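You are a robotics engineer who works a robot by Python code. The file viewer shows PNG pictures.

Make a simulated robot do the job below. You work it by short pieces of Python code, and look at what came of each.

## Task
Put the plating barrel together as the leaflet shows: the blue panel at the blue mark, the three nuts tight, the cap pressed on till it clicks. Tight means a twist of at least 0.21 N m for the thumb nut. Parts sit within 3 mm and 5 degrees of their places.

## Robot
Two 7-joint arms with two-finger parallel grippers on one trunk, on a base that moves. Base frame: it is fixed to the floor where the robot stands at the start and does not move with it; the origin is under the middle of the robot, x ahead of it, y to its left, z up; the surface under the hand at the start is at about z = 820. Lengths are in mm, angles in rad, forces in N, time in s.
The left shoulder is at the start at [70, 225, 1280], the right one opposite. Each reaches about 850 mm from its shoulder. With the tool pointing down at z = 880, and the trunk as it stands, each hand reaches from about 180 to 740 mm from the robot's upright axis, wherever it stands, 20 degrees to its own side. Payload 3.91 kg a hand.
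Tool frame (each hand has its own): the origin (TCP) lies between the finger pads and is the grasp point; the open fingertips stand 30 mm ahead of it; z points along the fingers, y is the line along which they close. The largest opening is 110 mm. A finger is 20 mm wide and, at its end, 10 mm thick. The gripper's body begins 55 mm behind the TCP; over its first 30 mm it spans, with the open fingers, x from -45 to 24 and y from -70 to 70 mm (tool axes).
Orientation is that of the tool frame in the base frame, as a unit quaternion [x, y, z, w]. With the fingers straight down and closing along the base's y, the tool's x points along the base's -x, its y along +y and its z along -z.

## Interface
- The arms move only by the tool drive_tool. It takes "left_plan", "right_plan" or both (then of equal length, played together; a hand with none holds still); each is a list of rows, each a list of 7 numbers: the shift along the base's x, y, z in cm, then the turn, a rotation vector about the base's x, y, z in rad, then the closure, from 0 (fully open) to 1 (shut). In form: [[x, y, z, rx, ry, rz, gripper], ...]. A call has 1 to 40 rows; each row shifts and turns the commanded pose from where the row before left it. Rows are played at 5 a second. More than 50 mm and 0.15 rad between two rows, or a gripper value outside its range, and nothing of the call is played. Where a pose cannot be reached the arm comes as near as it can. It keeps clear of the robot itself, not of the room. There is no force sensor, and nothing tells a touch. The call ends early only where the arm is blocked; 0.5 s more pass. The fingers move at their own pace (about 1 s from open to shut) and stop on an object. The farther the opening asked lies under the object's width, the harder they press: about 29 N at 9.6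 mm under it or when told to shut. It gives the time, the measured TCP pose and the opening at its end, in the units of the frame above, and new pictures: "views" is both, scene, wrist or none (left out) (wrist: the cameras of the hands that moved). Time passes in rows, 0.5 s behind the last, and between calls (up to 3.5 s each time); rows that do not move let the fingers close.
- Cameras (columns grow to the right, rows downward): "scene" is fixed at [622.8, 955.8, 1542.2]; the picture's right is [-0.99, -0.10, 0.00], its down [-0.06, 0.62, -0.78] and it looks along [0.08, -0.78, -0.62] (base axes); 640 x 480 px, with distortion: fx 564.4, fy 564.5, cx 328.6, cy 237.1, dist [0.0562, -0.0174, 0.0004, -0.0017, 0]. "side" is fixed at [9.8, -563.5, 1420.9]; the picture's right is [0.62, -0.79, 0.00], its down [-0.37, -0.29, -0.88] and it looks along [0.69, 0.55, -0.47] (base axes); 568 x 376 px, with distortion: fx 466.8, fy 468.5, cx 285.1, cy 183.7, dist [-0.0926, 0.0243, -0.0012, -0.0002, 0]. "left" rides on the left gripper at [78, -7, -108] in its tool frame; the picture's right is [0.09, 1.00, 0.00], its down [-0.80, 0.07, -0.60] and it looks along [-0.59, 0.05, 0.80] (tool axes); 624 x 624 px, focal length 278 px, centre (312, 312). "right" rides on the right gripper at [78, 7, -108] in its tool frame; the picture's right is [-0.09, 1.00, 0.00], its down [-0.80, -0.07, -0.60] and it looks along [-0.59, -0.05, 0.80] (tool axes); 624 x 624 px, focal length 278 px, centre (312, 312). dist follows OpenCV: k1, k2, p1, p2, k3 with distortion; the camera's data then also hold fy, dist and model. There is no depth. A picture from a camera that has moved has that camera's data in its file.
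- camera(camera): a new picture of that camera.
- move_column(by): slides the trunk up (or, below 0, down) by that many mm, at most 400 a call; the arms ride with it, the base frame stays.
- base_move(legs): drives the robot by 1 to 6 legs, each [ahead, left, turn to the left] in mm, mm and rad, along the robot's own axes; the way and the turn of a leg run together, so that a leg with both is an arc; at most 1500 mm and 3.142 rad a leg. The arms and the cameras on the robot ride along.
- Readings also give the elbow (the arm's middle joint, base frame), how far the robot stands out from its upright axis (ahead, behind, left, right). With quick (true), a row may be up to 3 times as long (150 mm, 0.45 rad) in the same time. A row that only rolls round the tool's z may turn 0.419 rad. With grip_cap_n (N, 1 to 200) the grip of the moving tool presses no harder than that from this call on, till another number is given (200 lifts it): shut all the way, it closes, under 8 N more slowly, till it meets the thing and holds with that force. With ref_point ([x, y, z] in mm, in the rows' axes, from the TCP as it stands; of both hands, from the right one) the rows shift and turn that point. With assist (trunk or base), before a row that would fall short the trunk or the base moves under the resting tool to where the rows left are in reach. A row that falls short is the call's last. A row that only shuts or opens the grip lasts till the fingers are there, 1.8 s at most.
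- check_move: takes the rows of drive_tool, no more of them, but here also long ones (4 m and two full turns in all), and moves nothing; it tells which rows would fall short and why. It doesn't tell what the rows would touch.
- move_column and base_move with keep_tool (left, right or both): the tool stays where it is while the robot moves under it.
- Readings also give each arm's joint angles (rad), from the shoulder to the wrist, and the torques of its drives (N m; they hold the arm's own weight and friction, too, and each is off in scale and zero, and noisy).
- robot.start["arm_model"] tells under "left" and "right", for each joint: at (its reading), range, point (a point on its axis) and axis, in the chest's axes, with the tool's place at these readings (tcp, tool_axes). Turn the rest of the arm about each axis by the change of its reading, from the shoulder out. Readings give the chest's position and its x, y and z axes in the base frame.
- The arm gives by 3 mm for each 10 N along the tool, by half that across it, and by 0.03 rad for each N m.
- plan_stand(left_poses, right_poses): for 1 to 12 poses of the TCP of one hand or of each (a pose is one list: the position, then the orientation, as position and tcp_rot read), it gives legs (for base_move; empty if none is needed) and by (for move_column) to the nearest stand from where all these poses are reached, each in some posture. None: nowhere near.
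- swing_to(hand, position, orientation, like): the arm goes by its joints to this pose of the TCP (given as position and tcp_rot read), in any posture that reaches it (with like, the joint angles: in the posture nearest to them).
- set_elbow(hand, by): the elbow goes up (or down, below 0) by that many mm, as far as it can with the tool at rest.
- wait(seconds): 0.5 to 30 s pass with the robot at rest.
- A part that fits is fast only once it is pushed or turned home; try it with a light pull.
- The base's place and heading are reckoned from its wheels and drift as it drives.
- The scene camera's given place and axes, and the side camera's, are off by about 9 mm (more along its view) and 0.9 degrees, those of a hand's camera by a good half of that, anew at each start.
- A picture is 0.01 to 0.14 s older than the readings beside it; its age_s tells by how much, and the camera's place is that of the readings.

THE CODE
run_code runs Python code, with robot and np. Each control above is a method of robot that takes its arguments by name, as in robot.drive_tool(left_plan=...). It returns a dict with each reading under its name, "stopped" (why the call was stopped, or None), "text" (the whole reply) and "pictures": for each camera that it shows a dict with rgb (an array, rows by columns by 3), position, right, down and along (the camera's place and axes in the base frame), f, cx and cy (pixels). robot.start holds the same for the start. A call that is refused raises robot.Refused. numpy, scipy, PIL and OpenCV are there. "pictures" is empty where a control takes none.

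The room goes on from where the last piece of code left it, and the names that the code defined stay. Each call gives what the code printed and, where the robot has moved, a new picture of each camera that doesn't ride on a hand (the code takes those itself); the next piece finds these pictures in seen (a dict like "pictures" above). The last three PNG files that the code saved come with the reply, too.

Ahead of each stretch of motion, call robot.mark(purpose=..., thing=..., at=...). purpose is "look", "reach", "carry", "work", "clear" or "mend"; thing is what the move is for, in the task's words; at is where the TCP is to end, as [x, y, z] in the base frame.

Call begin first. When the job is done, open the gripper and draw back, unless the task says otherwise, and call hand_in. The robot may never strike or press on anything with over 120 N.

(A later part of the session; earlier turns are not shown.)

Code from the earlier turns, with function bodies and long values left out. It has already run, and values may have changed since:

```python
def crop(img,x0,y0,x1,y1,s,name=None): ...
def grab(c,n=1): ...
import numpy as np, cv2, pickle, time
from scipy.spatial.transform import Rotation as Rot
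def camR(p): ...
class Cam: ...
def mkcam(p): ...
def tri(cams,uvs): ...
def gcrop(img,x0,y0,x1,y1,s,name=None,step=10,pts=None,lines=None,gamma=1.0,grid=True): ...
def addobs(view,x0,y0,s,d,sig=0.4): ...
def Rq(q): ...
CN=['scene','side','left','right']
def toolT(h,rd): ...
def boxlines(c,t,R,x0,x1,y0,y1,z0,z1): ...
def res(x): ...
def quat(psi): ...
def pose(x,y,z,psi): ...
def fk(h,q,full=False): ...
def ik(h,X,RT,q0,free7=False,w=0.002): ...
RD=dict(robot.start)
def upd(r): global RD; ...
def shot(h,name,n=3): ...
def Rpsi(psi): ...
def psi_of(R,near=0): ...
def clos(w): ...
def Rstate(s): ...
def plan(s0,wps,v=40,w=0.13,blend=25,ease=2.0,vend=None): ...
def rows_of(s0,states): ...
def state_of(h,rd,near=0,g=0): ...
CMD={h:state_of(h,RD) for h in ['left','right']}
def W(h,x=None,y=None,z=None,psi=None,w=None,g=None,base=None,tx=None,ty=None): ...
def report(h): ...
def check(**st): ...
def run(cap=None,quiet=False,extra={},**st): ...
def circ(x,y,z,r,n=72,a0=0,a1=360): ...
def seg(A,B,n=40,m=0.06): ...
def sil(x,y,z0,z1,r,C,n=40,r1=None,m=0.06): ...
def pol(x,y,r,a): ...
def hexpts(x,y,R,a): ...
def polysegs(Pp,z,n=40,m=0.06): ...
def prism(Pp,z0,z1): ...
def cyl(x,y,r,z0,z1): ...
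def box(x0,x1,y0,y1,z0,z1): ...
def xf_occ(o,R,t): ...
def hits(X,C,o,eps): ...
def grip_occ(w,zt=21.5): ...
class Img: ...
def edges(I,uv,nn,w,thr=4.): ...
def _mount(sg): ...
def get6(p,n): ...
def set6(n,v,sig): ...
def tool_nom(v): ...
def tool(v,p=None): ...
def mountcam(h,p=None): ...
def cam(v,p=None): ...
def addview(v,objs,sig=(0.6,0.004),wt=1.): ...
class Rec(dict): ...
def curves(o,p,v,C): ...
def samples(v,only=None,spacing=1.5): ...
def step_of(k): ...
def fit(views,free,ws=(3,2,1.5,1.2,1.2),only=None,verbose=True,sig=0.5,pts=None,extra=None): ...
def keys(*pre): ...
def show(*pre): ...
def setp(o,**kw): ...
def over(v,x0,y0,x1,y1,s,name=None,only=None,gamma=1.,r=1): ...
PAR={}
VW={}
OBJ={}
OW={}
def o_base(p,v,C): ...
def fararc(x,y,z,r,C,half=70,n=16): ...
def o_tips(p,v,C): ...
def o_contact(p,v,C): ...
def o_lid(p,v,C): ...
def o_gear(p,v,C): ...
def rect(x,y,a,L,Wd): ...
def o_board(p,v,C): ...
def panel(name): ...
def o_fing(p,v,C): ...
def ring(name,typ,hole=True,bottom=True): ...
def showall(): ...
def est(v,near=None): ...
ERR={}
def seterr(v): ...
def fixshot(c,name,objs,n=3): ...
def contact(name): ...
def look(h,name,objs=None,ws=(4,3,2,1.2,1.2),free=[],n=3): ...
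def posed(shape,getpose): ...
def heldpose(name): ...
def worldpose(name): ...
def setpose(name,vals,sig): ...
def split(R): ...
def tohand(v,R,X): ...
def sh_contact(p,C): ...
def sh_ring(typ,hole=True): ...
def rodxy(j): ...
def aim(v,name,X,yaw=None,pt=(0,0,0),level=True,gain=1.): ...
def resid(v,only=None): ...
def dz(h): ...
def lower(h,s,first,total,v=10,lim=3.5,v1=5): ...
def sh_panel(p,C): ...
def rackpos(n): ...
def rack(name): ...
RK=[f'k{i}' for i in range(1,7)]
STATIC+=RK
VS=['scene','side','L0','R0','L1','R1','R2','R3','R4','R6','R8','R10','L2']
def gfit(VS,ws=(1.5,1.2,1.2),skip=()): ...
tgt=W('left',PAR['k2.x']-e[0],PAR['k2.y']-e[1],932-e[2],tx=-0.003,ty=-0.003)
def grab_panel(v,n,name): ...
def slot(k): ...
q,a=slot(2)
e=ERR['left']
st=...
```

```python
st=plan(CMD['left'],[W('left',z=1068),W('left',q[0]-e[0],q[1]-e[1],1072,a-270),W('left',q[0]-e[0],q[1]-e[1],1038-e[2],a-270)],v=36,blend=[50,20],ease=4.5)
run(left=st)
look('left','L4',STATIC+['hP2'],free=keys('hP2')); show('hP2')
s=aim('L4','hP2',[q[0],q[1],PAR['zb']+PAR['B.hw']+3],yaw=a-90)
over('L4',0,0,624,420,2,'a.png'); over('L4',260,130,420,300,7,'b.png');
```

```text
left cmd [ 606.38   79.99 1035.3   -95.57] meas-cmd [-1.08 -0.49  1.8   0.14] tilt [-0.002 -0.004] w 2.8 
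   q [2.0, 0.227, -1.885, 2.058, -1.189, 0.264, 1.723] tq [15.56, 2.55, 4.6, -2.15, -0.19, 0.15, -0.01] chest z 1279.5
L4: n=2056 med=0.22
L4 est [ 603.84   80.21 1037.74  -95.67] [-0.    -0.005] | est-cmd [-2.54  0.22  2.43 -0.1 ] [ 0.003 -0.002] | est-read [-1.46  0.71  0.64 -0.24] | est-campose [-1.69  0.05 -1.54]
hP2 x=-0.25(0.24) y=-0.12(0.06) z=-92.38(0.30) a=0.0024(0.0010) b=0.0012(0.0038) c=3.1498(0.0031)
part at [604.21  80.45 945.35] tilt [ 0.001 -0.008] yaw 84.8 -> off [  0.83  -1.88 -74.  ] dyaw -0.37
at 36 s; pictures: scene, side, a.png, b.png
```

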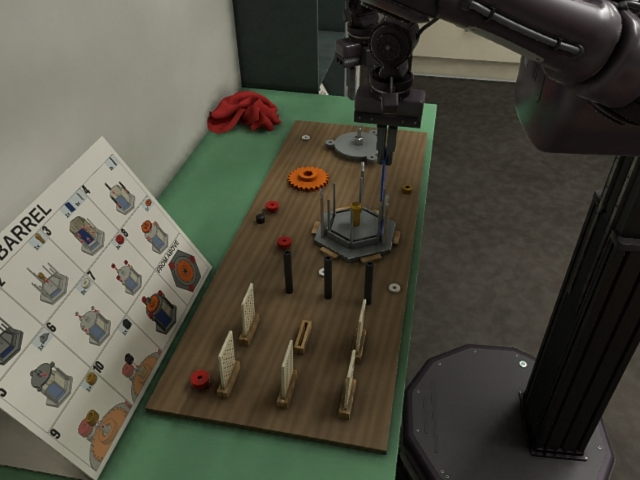

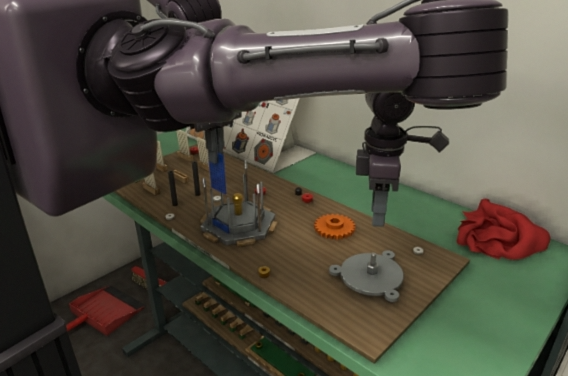

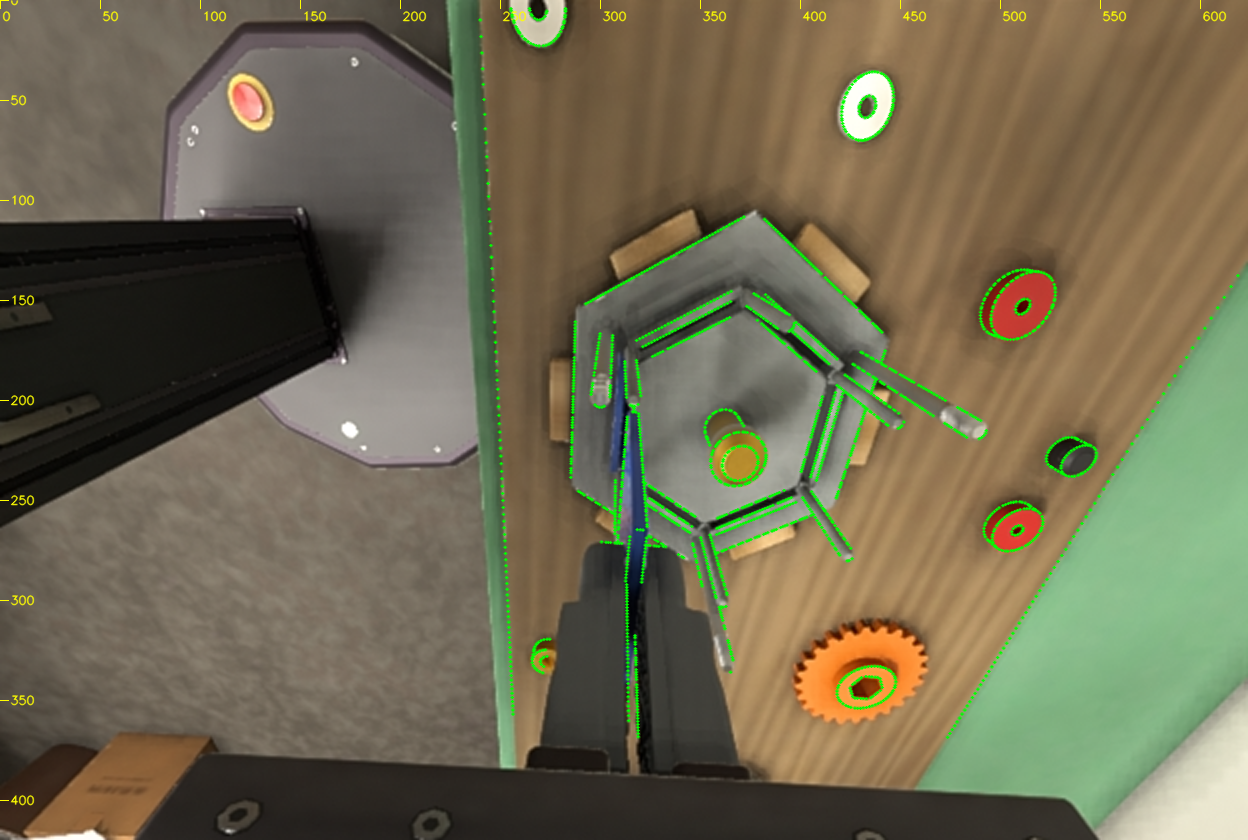

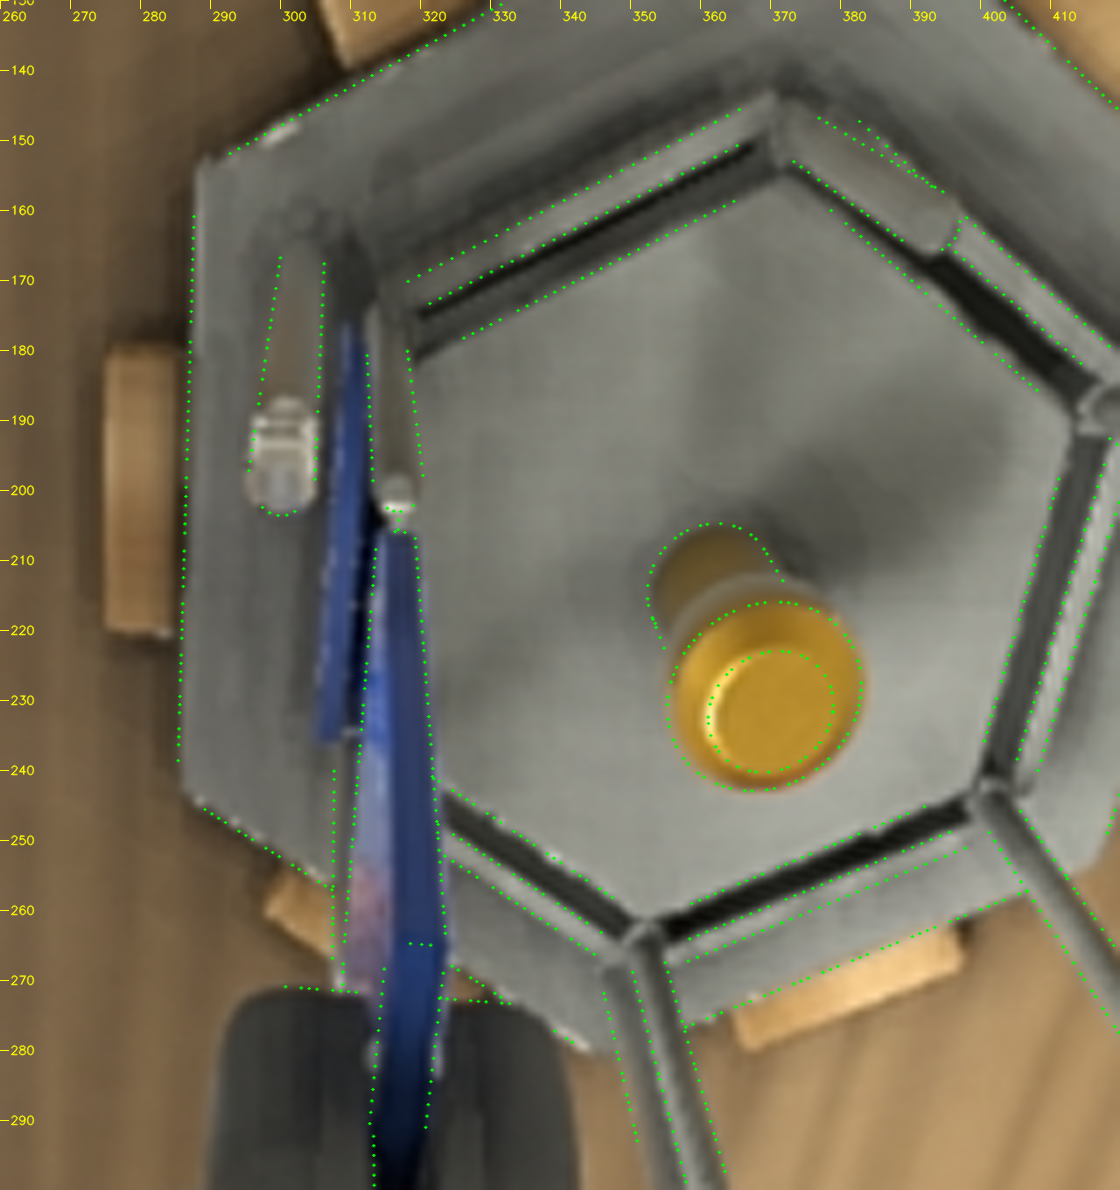

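```python
def o_ends(p,v,C):
    x,y,a=p['B.x'],p['B.y'],p['B.yaw']; cs=[]; z=p['zb']+p['B.hw']
    for k in range(6):
        n=pol(0,0,1,a+30+60*k); t=np.array([-n[1],n[0]]); c=np.array([x,y])
        for s in(1,-1): cs.append(seg(np.r_[c+n*45.5+t*s*p['B.sl']/2,z],np.r_[c+n*49.5+t*s*p['B.sl']/2,z],6))
    return cs,[]
setp('B',sl=48.5); OBJ['ends']=o_ends
for v in ['R4','R6','R8','L1','L4']: VW[v]['objs'].append('ends')
VS+=['L3','L4']
gfit(VS); print(PAR['zb'],PAR['zt']); show('B','left','hP2','Pt','pK'); seterr('L4')
q,a=slot(2)
s1=aim('L4','hP2',[q[0],q[1],942],yaw=a-90); s2=s1.copy(); s2[2]-=942-(PAR['zb']+PAR['B.hw']+3.5)
run(left=plan(CMD['left'],[s1,s2],v=20,blend=0.5,ease=3))
look('left','L5',STATIC+['hP2'],free=keys('hP2')); show('hP2')
s=aim('L5','hP2',[q[0],q[1],PAR['zb']+PAR['B.hw']+0.5],yaw=a-90)
over('L5',0,0,624,420,2,'a.png'); over('L5',260,130,420,300,7,'b.png');
```

```text
scene: n=2411 med=0.16 | side: n=1938 med=0.21 | L0: n=1025 med=0.20 | R0: n=2114 med=0.13 | L1: n=3007 med=0.17 | R1: n=2060 med=0.13 | R2: n=1583 med=0.16 | R3: n=878 med=0.15 | R4: n=1361 med=0.20 | R6: n=2249 med=0.21 | R8: n=2077 med=0.24 | R10: n=1139 med=0.16 | L2: n=1591 med=0.15 | L3: n=1194 med=0.14 | L4: n=2066 med=0.19
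840.8069090513794 22.147169700737553
B x=652.30(0.28) y=74.02(0.28) yaw=24.42(0.05) hf=10.91(0.07) hw=27.79(0.07) Rf=86.46(0.10) ao=53.80(0.06) ag=50.20(0.06) ai=44.61(0.05) Rp=55.86(0.06) rp=2.59(0.01) hp=98.81(0.15) Rr=69.34(0.08) rr=2.94(0.01) rt=2.94(0.01) hr=128.03(0.17) rn=3.92(0.05) hn=55.50(3.00) sl=48.74(0.09)
left x=-1.72(0.09) y=-1.29(0.35) z=-0.60(0.39) a=0.0003(0.0014) b=0.0002(0.0006) c=0.0039(0.0005) f=-0.0005(0.0006)
hP2 x=-0.27(0.30) y=-0.18(0.08) z=-92.38(0.30) a=0.0008(0.0013) b=0.0023(0.0051) c=3.1470(0.0030)
Pt top=89.38(0.16) H=89.33(0.84) L=47.36(0.08) T=3.63(0.02)
pK x=652.62(0.46) y=74.43(0.59) z=27.56(0.76) a=0.0113(0.0106) b=0.0081(0.0078) c=-0.0000(0.0100)
L4 est [ 604.04   80.19 1038.07  -95.62] [ 0.    -0.005] | est-cmd [-2.34  0.2   2.77 -0.06] [ 0.003 -0.002] | est-read [-1.26  0.69  0.97 -0.19] | est-campose [-1.5   0.03 -1.2 ]
part at [604.32  80.5  945.69] tilt [ 0.003 -0.006] yaw 84.69 -> off [ 0.8  -1.86 -3.69] dyaw -0.27
left cmd [607.71  78.36 961.7  -95.84] meas-cmd [-1.11 -0.96  2.4   0.  ] tilt [0.    0.006] w 2.8 
   q [1.861, 0.162, -2.014, 1.983, -1.096, 0.112, 1.679] tq [15.37, 1.87, 4.3, -1.4, -0.07, 0.19, -0.01] chest z 1279.0
L5: n=2025 med=0.22
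L5 est [605.14  77.59 965.43 -96.11] [0.001 0.004] | est-cmd [-2.58 -0.77  3.72 -0.27] [0.007 0.002] | est-read [-1.46  0.19  1.33 -0.28] | est-campose [-1.08  0.45 -0.75]
hP2 x=0.31(0.65) y=-0.07(0.09) z=-92.36(0.30) a=0.0021(0.0016) b=0.0031(0.0069) c=3.1447(0.0044)
part at [604.62  77.4  873.06] tilt [0.004 0.002] yaw 84.06 -> off [ 0.5   1.23 -3.97] dyaw 0.35
at 38 s; pictures: scene, side, a.png, b.png
```

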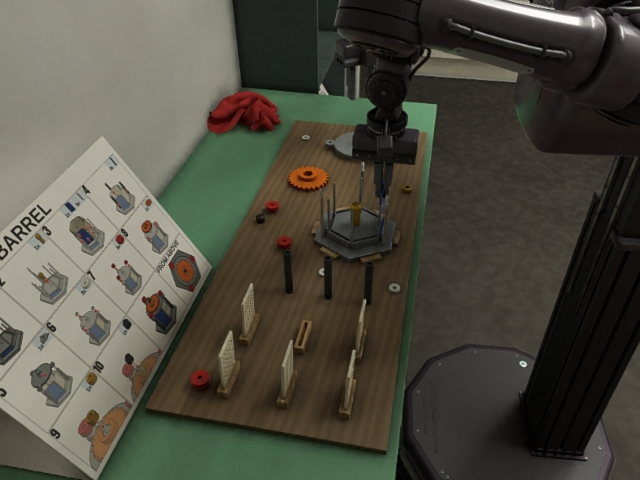

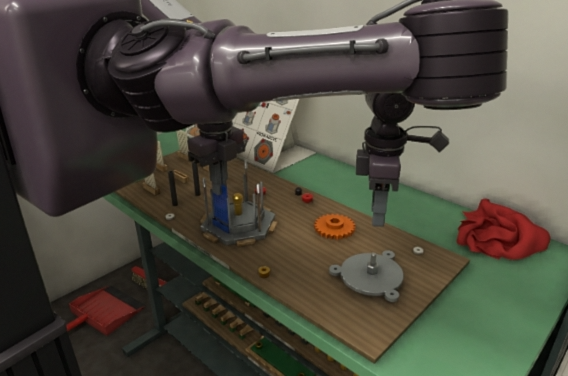

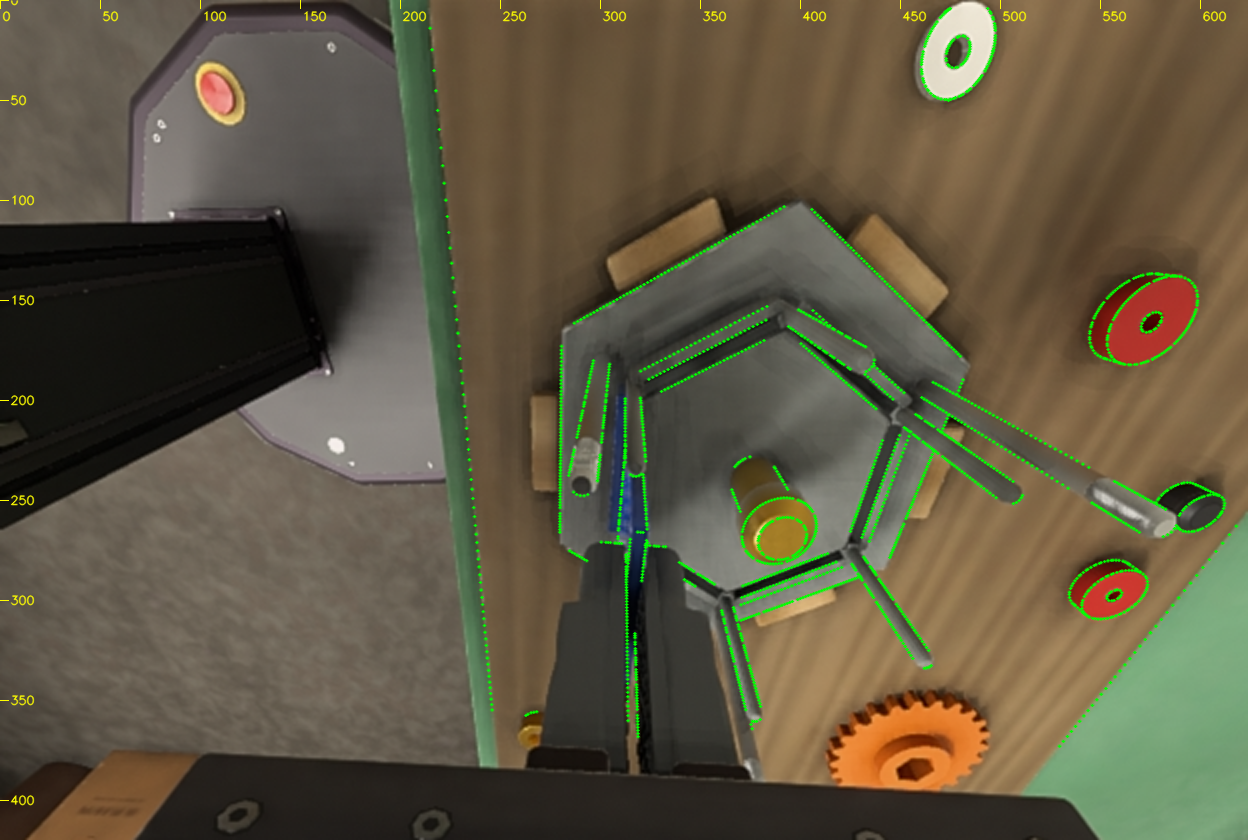

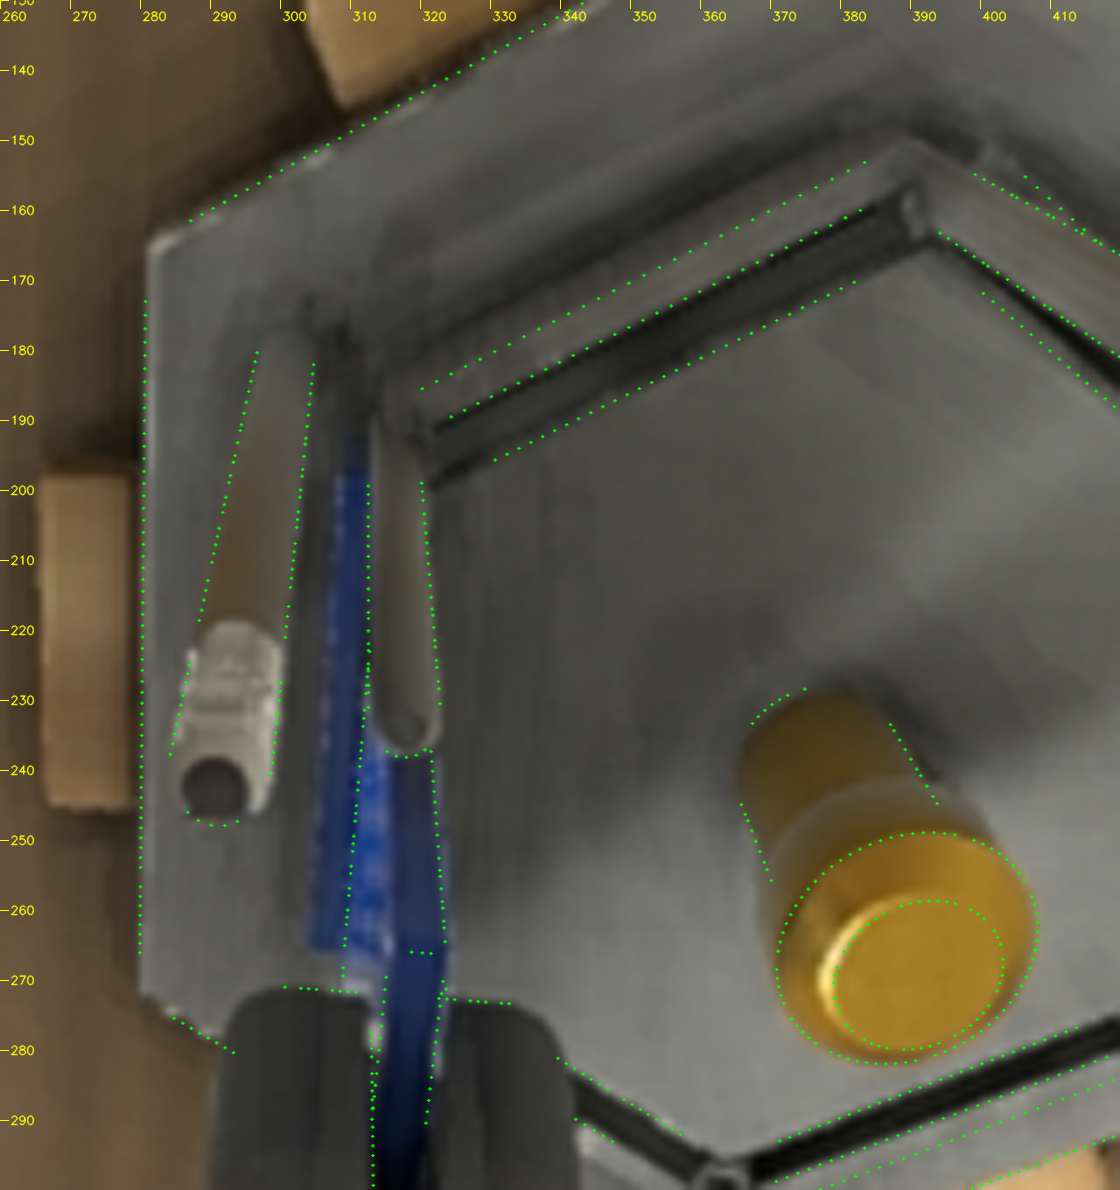

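```python
fit(['L3','L4'],keys('hP2'),only=['hP2'],ws=(1.5,1.2)); show('hP2')
s=aim('L5','hP2',[q[0],q[1],PAR['zb']+PAR['B.hw']+1],yaw=a-90,level=False)
d0=dz('left'); print('dz0',d0)
ok=lower('left',s,7,1+17+1.5,lim=6)
look('left','L6',STATIC+['hP2']); aim('L6','hP2',[q[0],q[1],PAR['zb']+PAR['B.hf']],yaw=a-90,level=False)
over('L6',260,130,420,320,6,'b.png');
```

```text
L3: n=61 med=0.25 | L4: n=113 med=0.18
hP2 x=-0.27(0.24) y=-0.18(0.06) z=-92.38(0.30) a=0.0008(0.0009) b=0.0023(0.0036) c=3.1470(0.0030)
part at [604.58  77.98 873.05] tilt [0.004 0.003] yaw 84.2 -> off [ 0.55  0.65 -3.45] dyaw 0.22
dz0 2.3953898294005285
after first: dz 2.15 [15.67, 1.35, 4.37, -1.02, -0.11, -0.18, 0.05]
left cmd [608.26  79.02 938.75 -95.62] meas-cmd [-2.56 -1.12  5.35 -0.29] tilt [0.    0.006] w 2.8 
   q [1.815, 0.145, -2.047, 1.953, -1.075, 0.068, 1.662] tq [13.16, 0.87, 2.99, -0.93, 0.19, -0.12, 0.0] chest z 1279.7
L6: n=1910 med=0.25
L6 est [605.39  77.97 944.71 -96.13] [0.002 0.005] | est-cmd [-2.88 -1.04  5.96 -0.51] [0.008 0.002] | est-read [-0.31  0.07  0.61 -0.21] | est-campose [-0.34  1.4  -0.94]
part at [604.76  78.47 852.33] tilt [0.005 0.004] yaw 84.18 -> off [ 0.37  0.16 -0.61] dyaw 0.23
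at 40 s; pictures: scene, side, b.png
```

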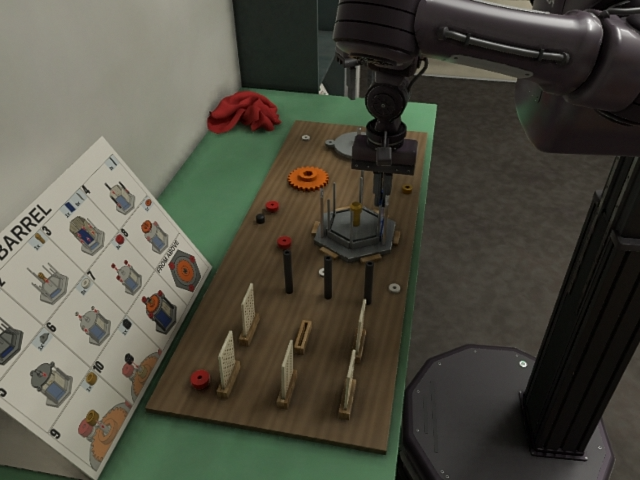

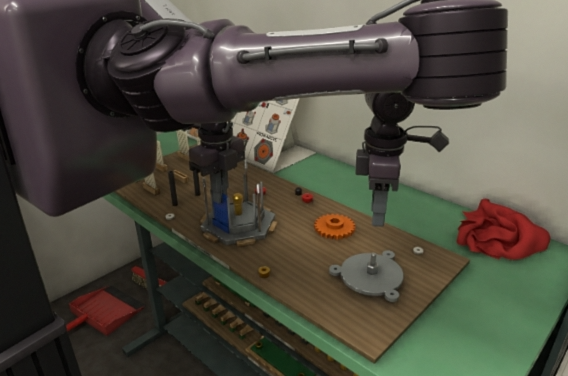

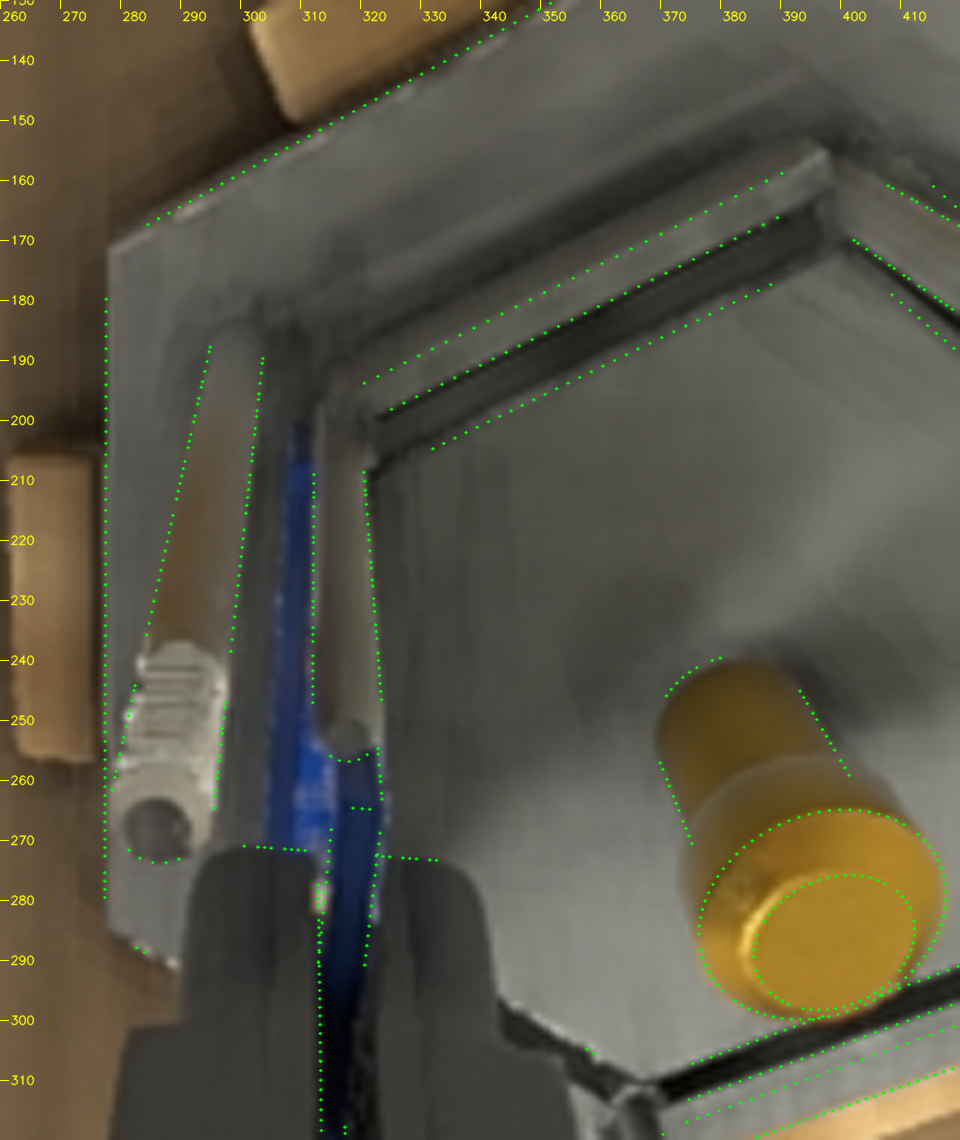

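```python
EPICK=np.array([-1.2,-1.4,2.6])
def add_placed(name,k):
    q,a=slot(k); setpose(name,[q[0],q[1],PAR['B.hf']+.3,0,0,np.radians(a-90)],[.7,.7,1,.04,.04,.01]); OBJ[name]=posed(sh_panel,worldpose(name)); STATIC.append(name)
def leave(h,thing,w,zup,relax=2.):
    robot.mark(purpose='clear',thing=thing,at=[float(CMD[h][0]),float(CMD[h][1]),float(zup)])
    s=W(h,z=CMD[h][2]+relax,w=w); return [s,s]
def to_panel(i,zc=1005):
    k=f'k{i}'; x,y=PAR[k+'.x']-EPICK[0],PAR[k+'.y']-EPICK[1]
    robot.mark(purpose='reach',thing='white panel',at=[PAR[k+'.x'],PAR[k+'.y'],932])
    b=W('left',x,y,985,-95.55,w=24,tx=-0.003,ty=-0.003)
    st=plan(CMD['left'],[W('left',z=zc),b,W('left',base=b,z=932-EPICK[2])],v=40,blend=[15,25],ease=3)
    r=robot.check_move(left_plan=rows_of(CMD['left'],st)); print(r['text']); assert 'every row' in r['text']
    run(left=st)
run(left=leave('left','blue panel',24,1005),quiet=True); add_placed('Q2',2)
to_panel(1); look('left','L7')
print('off',np.array([PAR['k1.x'],PAR['k1.y'],932])-est('L7')[:3])
over('L7',0,0,624,420,2,'a.png');
```

```text
every row is in reach
left cmd [630.72 363.28 929.4  -95.55] meas-cmd [-3.02 -0.98  0.1   0.12] tilt [-0.    -0.003] w 24.1 
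   q [1.829, 1.141, -2.194, 2.117, -1.178, -0.11, 0.824] tq [12.99, -1.04, 4.54, 0.79, -0.17, 0.16, 0.01] chest z 1279.0
L7: n=1013 med=0.36
L7 est [628.56 361.71 931.66 -95.55] [-0.001  0.003] | est-cmd [-2.17 -1.57  2.26 -0.  ] [0.002 0.006] | est-read [ 0.86 -0.59  2.16 -0.12] | est-campose [ 0.25  0.9  -0.12]
off [0.967 0.171 0.34 ]
at 44 s; pictures: scene, side, a.png
```

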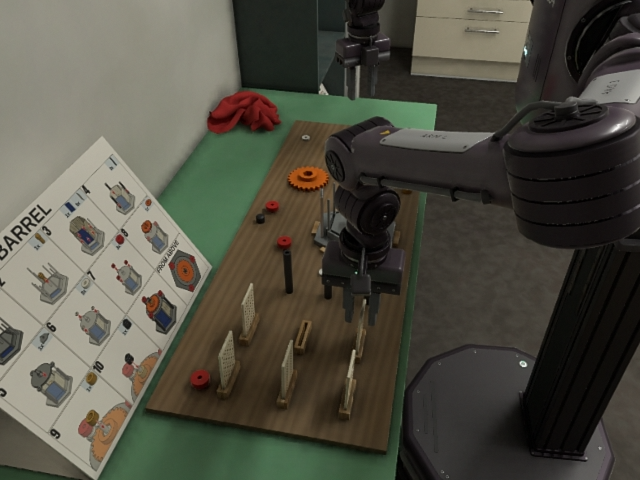

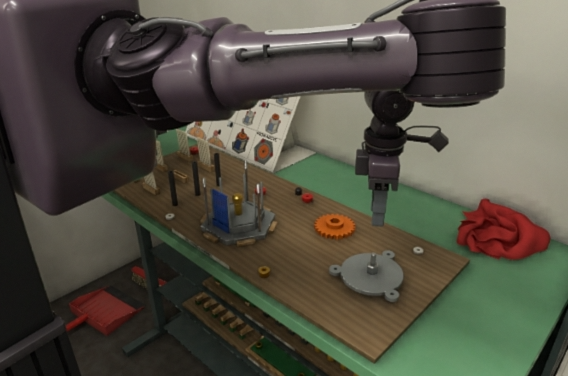

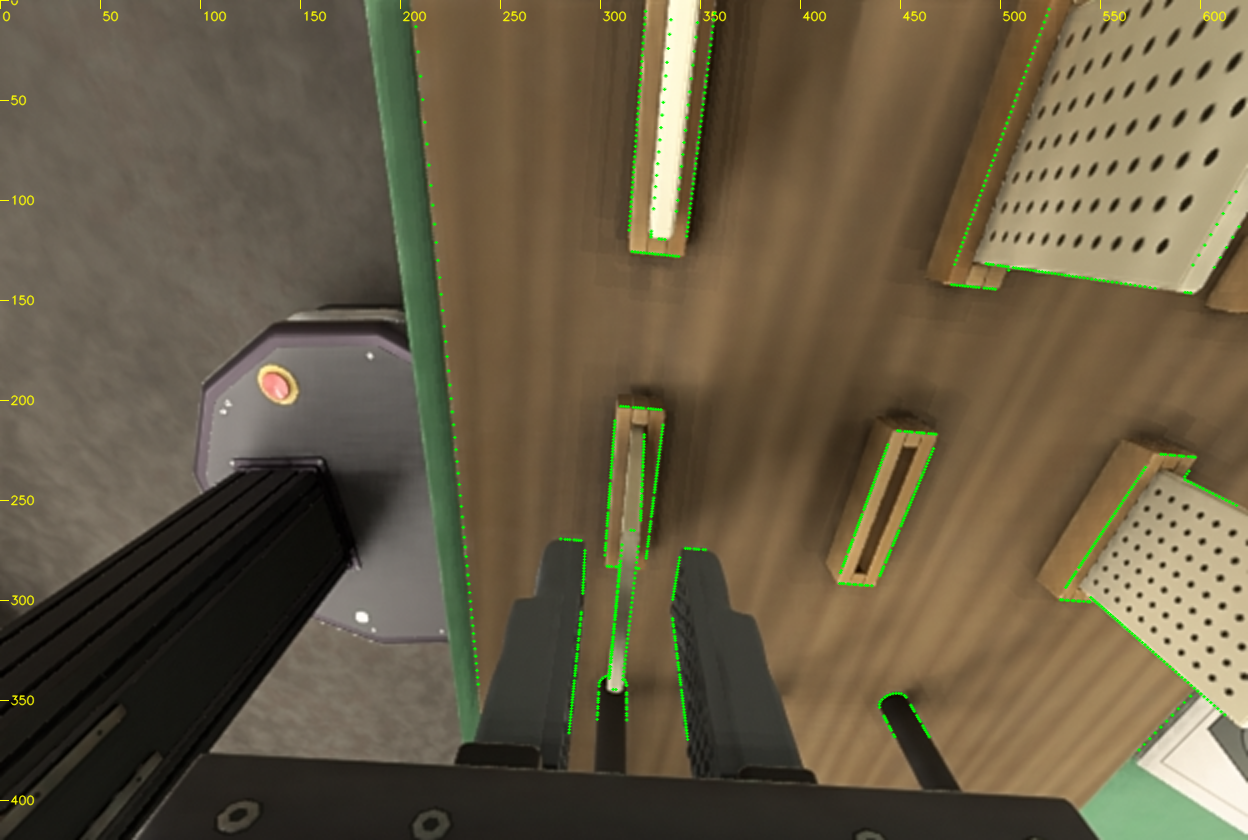

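```python
NV={'left':7,'right':10}
def nv(h):
    NV[h]+=1; return h[0].upper()+str(NV[h])
EBAR=np.array([-2.5,-0.4,3.0])
def close_panel(i,v):
    k=f'k{i}'; off=np.array([PAR[k+'.x'],PAR[k+'.y']])-est(v)[:2]
    s=W('left',CMD['left'][0]+off[0],CMD['left'][1]+off[1],w=16)
    run(left=[s,W('left',base=s,g=1)],quiet=True); print('grip',RD['left_grip_width']); assert 1.5<RD['left_grip_width']<4.5
    STATIC.remove(f'P{i}'); v=nv('left'); look('left',v); grab_panel(v,k,f'hP{i}'); return v
def carry_panel(i,k,psi,vg,zc=1072,lift=None):
    q,a=slot(k); n=f'hP{i}'; x,y=q-EBAR[:2]; zh=PAR['zb']+PAR['B.hp']+8-PAR[n+'.z']-EBAR[2]
    robot.mark(purpose='carry',thing='white panel',at=[q[0],q[1],944])
    w=[W('left',z=zc-4)] if lift is None else lift
    st=plan(CMD['left'],w+[W('left',x,y,zc,psi,ty=0.0),W('left',x,y,zh,psi,ty=0.0)],v=36,blend=[50]*len(w)+[20],ease=4.5)
    r=robot.check_move(left_plan=rows_of(CMD['left'],st)); print(r['text']); assert 'every row' in r['text']
    run(left=st); v=nv('left'); look('left',v,STATIC+[n],free=keys(n)); fit([vg,v],keys(n),only=[n],ws=(1.5,1.2)); show(n)
    aim(v,n,[q[0],q[1],943],yaw=psi+180)
    over(v,0,0,624,420,2,'a.png'); over(v,260,160,380,300,8,'b.png'); return v
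vg=close_panel(1,'L7'); vh=carry_panel(1,4,slot(4)[1]-450,vg)
```

```text
grip 3.1
L8: n=850 med=0.31
L8 est [629.15 362.62 931.81 -95.57] [-0.     0.004] | est-cmd [-2.54 -0.83  2.41 -0.02] [0.003 0.006] | est-read [ 1.05 -0.38  2.21 -0.15] | est-campose [-0.64  1.07  0.59]
from rack [  0.665   0.759 -91.004   0.003   0.      3.142]
L8: n=63 med=0.12
hP1 x=0.45(0.62) y=0.37(0.19) z=-90.98(0.30) a=0.0036(0.0019) b=0.0032(0.0061) c=3.1387(0.0047)
every row is in reach
left cmd [ 674.4    31.26 1035.61 -155.58] meas-cmd [-2.6  -1.36 -0.61  0.18] tilt [ 0.001 -0.004] w 3.1 
   q [2.03, 0.026, -1.988, 1.71, -1.108, 0.393, 0.539] tq [17.45, 3.89, 4.42, -3.05, -0.13, 0.02, 0.0] chest z 1279.6
L9: n=2583 med=0.22
L9 est [ 672.07   28.96 1036.99 -155.6 ] [ 0.004 -0.003] | est-cmd [-2.33 -2.3   1.39 -0.02] [ 0.007 -0.003] | est-read [ 0.27 -0.94  1.99 -0.2 ] | est-campose [-0.26  0.57 -0.74]
L8: n=64 med=0.27 | L9: n=112 med=0.15
hP1 x=0.38(0.34) y=-0.08(0.07) z=-90.95(0.30) a=-0.0018(0.0009) b=0.0078(0.0036) c=3.1363(0.0026)
part at [671.95  29.24 946.05] tilt [ 0.009 -0.009] yaw 24.1 -> off [-0.05  1.61 -3.05] dyaw 0.32
at 50 s; pictures: scene, side, a.png, b.png
```

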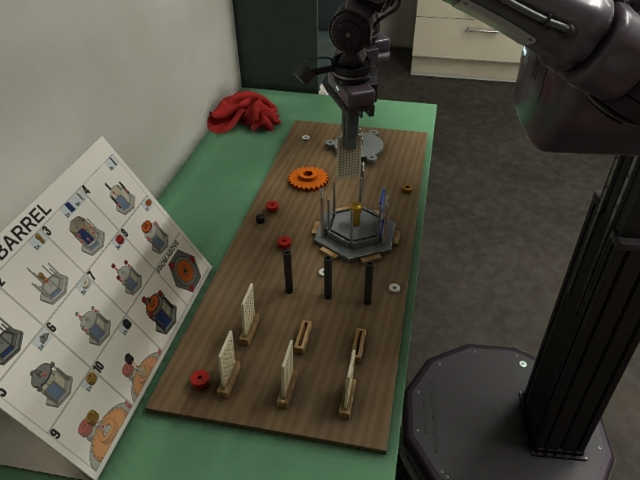

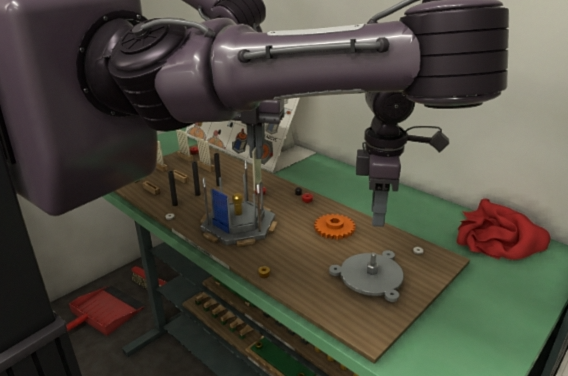

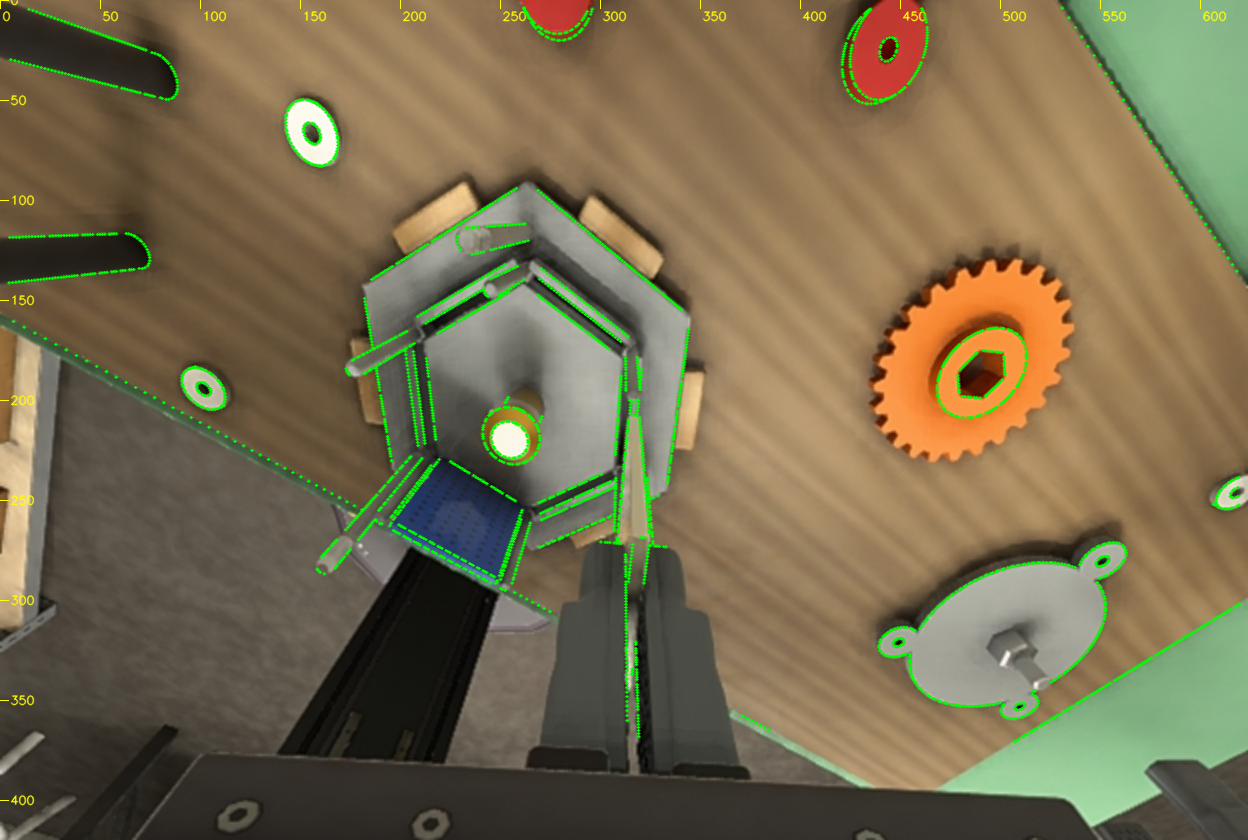

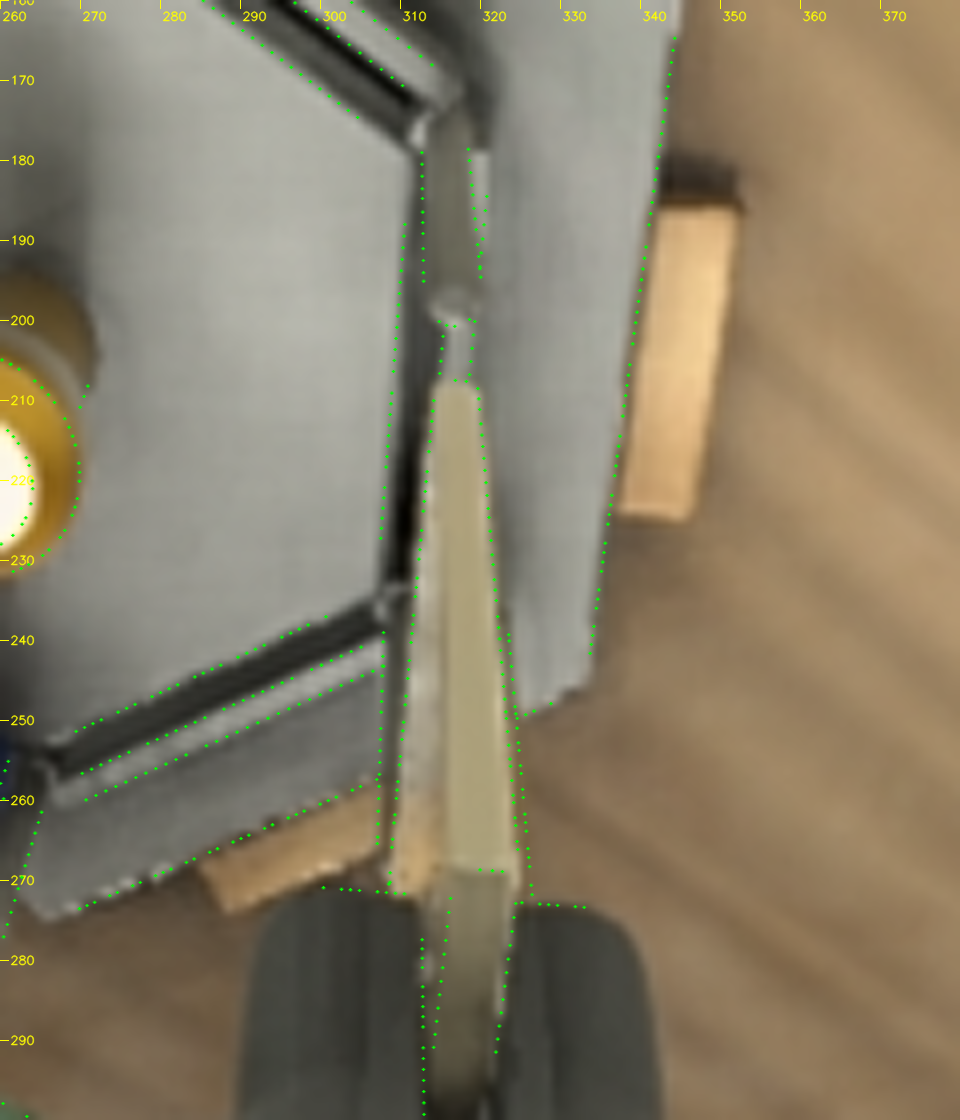

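```python
def insert_panel(i,k,psi,vh):
    q,a=slot(k); n=f'hP{i}'; zs=PAR['zb']+PAR['B.hw']
    s1=aim(vh,n,[q[0],q[1],943],yaw=psi+180); s2=s1.copy(); s2[2]-=943-(zs+3)
    run(left=plan(CMD['left'],[s1,s2],v=20,blend=0.5,ease=3),quiet=True)
    v=nv('left'); look('left',v,STATIC+[n])
    s=aim(v,n,[q[0],q[1],zs+1],yaw=psi+180,level=False); assert np.linalg.norm((s-CMD['left'])[:2])<3
    e=ERR['left'][2]
    ok=lower('left',s,7.5,1+17+1.5,lim=e+2.5)
    v=nv('left'); look('left',v,STATIC+[n]); aim(v,n,[q[0],q[1],PAR['zb']+PAR['B.hf']],yaw=psi+180,level=False)
    over(v,150,100,480,380,4,'b.png')
    R,t=heldpose(n)(PAR,v); return ok and t[2]<PAR['zb']+PAR['B.hf']+1.5
fit([vh],keys('Q2'),only=['Q2'],ws=(3,2,1.5,1.2)); show('Q2')
ok=insert_panel(1,4,slot(4)[1]-450,vh); print(ok)
```

```text
L9: n=130 med=0.21
Q2 x=605.01(0.62) y=78.50(0.27) z=10.57(0.70) a=-0.0024(0.0041) b=-0.0143(0.0092) c=1.4756(0.0057)
part at [671.95  29.24 946.05] tilt [ 0.009 -0.009] yaw 24.1 -> off [-0.05  1.61 -3.05] dyaw 0.32
L10: n=2312 med=0.25
L10 est [ 673.1    31.36  963.41 -155.58] [-0.004  0.005] | est-cmd [-2.08 -2.34  2.27 -0.32] [ 0.008 -0.004] | est-read [-0.5  -0.74  2.21 -0.18] | est-campose [-1.65 -0.1  -1.38]
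part at [672.29  30.93 872.47] tilt [ 0.001 -0.002] yaw 24.12 -> off [-0.39 -0.07 -2.88] dyaw 0.3
after first: dz 1.33 [17.4, 2.85, 4.24, -1.32, -0.48, 0.32, 0.1]
left cmd [ 674.79   33.62  938.77 -154.96] meas-cmd [-1.39 -2.42  3.23 -0.08] tilt [-0.013  0.003] w 3.1 
   q [1.831, -0.012, -2.105, 1.641, -1.002, 0.222, 0.513] tq [16.09, 2.34, 3.47, -1.2, -0.35, 0.51, 0.04] chest z 1279.6
L11: n=2110 med=0.26
L11 est [ 672.98   31.64  943.2  -155.21] [-0.011  0.007] | est-cmd [-1.81 -1.98  4.44 -0.25] [ 0.001 -0.002] | est-read [-0.42  0.44  1.2  -0.17] | est-campose [0.72 0.94 0.31]
part at [671.99  30.56 852.27] tilt [-0.006  0.001] yaw 24.49 -> off [-0.09  0.29 -0.55] dyaw -0.07
True
at 53 s; pictures: scene, side, b.png
```

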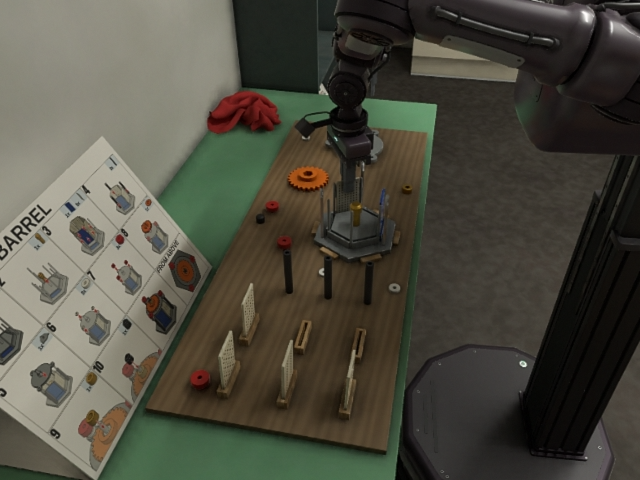

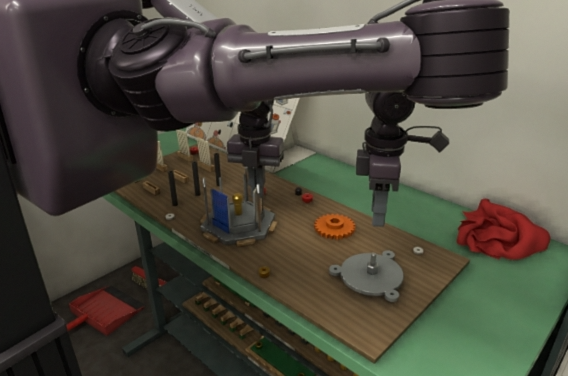

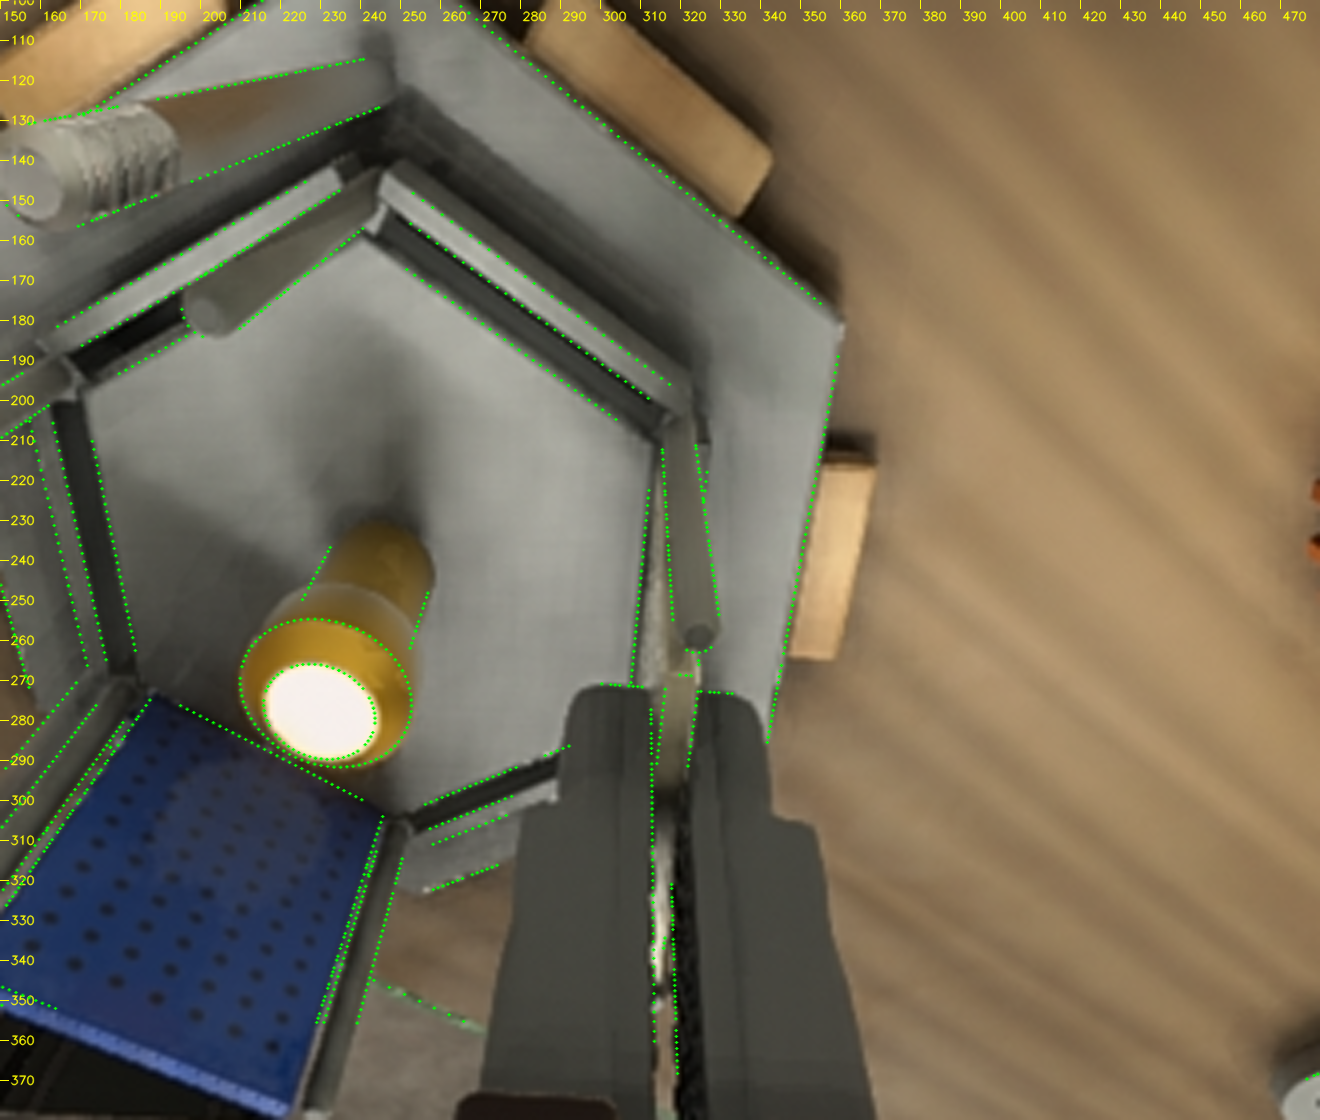

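```python
EBAR=np.array([-2.3,-1.3,2.2])
def fetch_panel(i,k,psi,**kw):
    to_panel(i); v=nv('left'); look('left',v)
    off=np.array([PAR[f'k{i}.x'],PAR[f'k{i}.y'],932])-est(v)[:3]; print('off',off)
    s=VW[v]['S'][f'P{i}']; m=np.median(np.abs(s['off'][s['ok']])); print('panel fit',m,s['ok'].mean())
    if np.abs(off).max()>3.5 or m>0.6 or s['ok'].mean()<0.7: over(v,0,0,624,420,2,'a.png'); raise Exception('look first')
    vg=close_panel(i,v); return carry_panel(i,k,psi,vg,**kw)
run(left=leave('left','white panel',24,1005),quiet=True); add_placed('Q4',4)
vh=fetch_panel(3,5,slot(5)[1]-450)
```

```text
every row is in reach
left cmd [810.61 345.77 929.4  -95.55] meas-cmd [-0.71  0.23  1.1  -0.29] tilt [0.002 0.001] w 23.9 
   q [1.759, 0.644, -2.171, 1.389, -1.115, 0.23, 0.653] tq [19.46, -0.92, 4.46, -2.31, -0.04, 0.06, 0.07] chest z 1277.0
L12: n=1217 med=0.23
L12 est [809.75 345.85 932.13 -95.9 ] [0.001 0.004] | est-cmd [-0.86  0.08  2.73 -0.35] [0.004 0.007] | est-read [-0.15 -0.15  1.63 -0.06] | est-campose [-0.03  0.38 -0.24]
off [-0.341 -1.481 -0.13 ]
panel fit 0.27771229760180993 0.9354838709677419
grip 2.8
L13: n=1081 med=0.21
L13 est [809.03 343.47 932.04 -95.88] [-0.004  0.002] | est-cmd [-1.24 -0.81  2.64 -0.33] [-0.001  0.005] | est-read [ 0.93 -0.13  1.64 -0.13] | est-campose [-0.26  0.93 -0.37]
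from rack [ -1.349   0.459 -91.224   0.002   0.005  -3.136]
L13: n=65 med=0.16
hP3 x=-1.52(0.61) y=0.08(0.21) z=-91.22(0.30) a=-0.0009(0.0021) b=0.0039(0.0060) c=3.1411(0.0051)
every row is in reach
left cmd [ 701.78   70.71 1036.64  -95.58] meas-cmd [-0.48 -2.11  1.86 -0.17] tilt [-0.003  0.   ] w 2.8 
   q [1.972, 0.155, -1.962, 1.696, -1.196, 0.349, 1.431] tq [18.3, 2.71, 4.68, -2.66, -0.15, 0.06, 0.0] chest z 1281.9
L14: n=2063 med=0.22
L14 est [ 699.88   69.38 1039.98  -95.89] [-0.001  0.001] | est-cmd [-1.91 -1.33  3.34 -0.31] [0.002 0.001] | est-read [-1.42  0.78  1.48 -0.14] | est-campose [-0.77 -0.11 -0.17]
L13: n=67 med=0.16 | L14: n=115 med=0.26
hP3 x=-2.17(0.45) y=-0.15(0.07) z=-91.19(0.30) a=-0.0036(0.0010) b=0.0085(0.0048) c=3.1417(0.0030)
part at [699.88  71.42 948.78] tilt [0.007 0.003] yaw 84.12 -> off [-0.39 -2.01 -5.78] dyaw 0.3
at 64 s; pictures: scene, side, a.png, b.png
```

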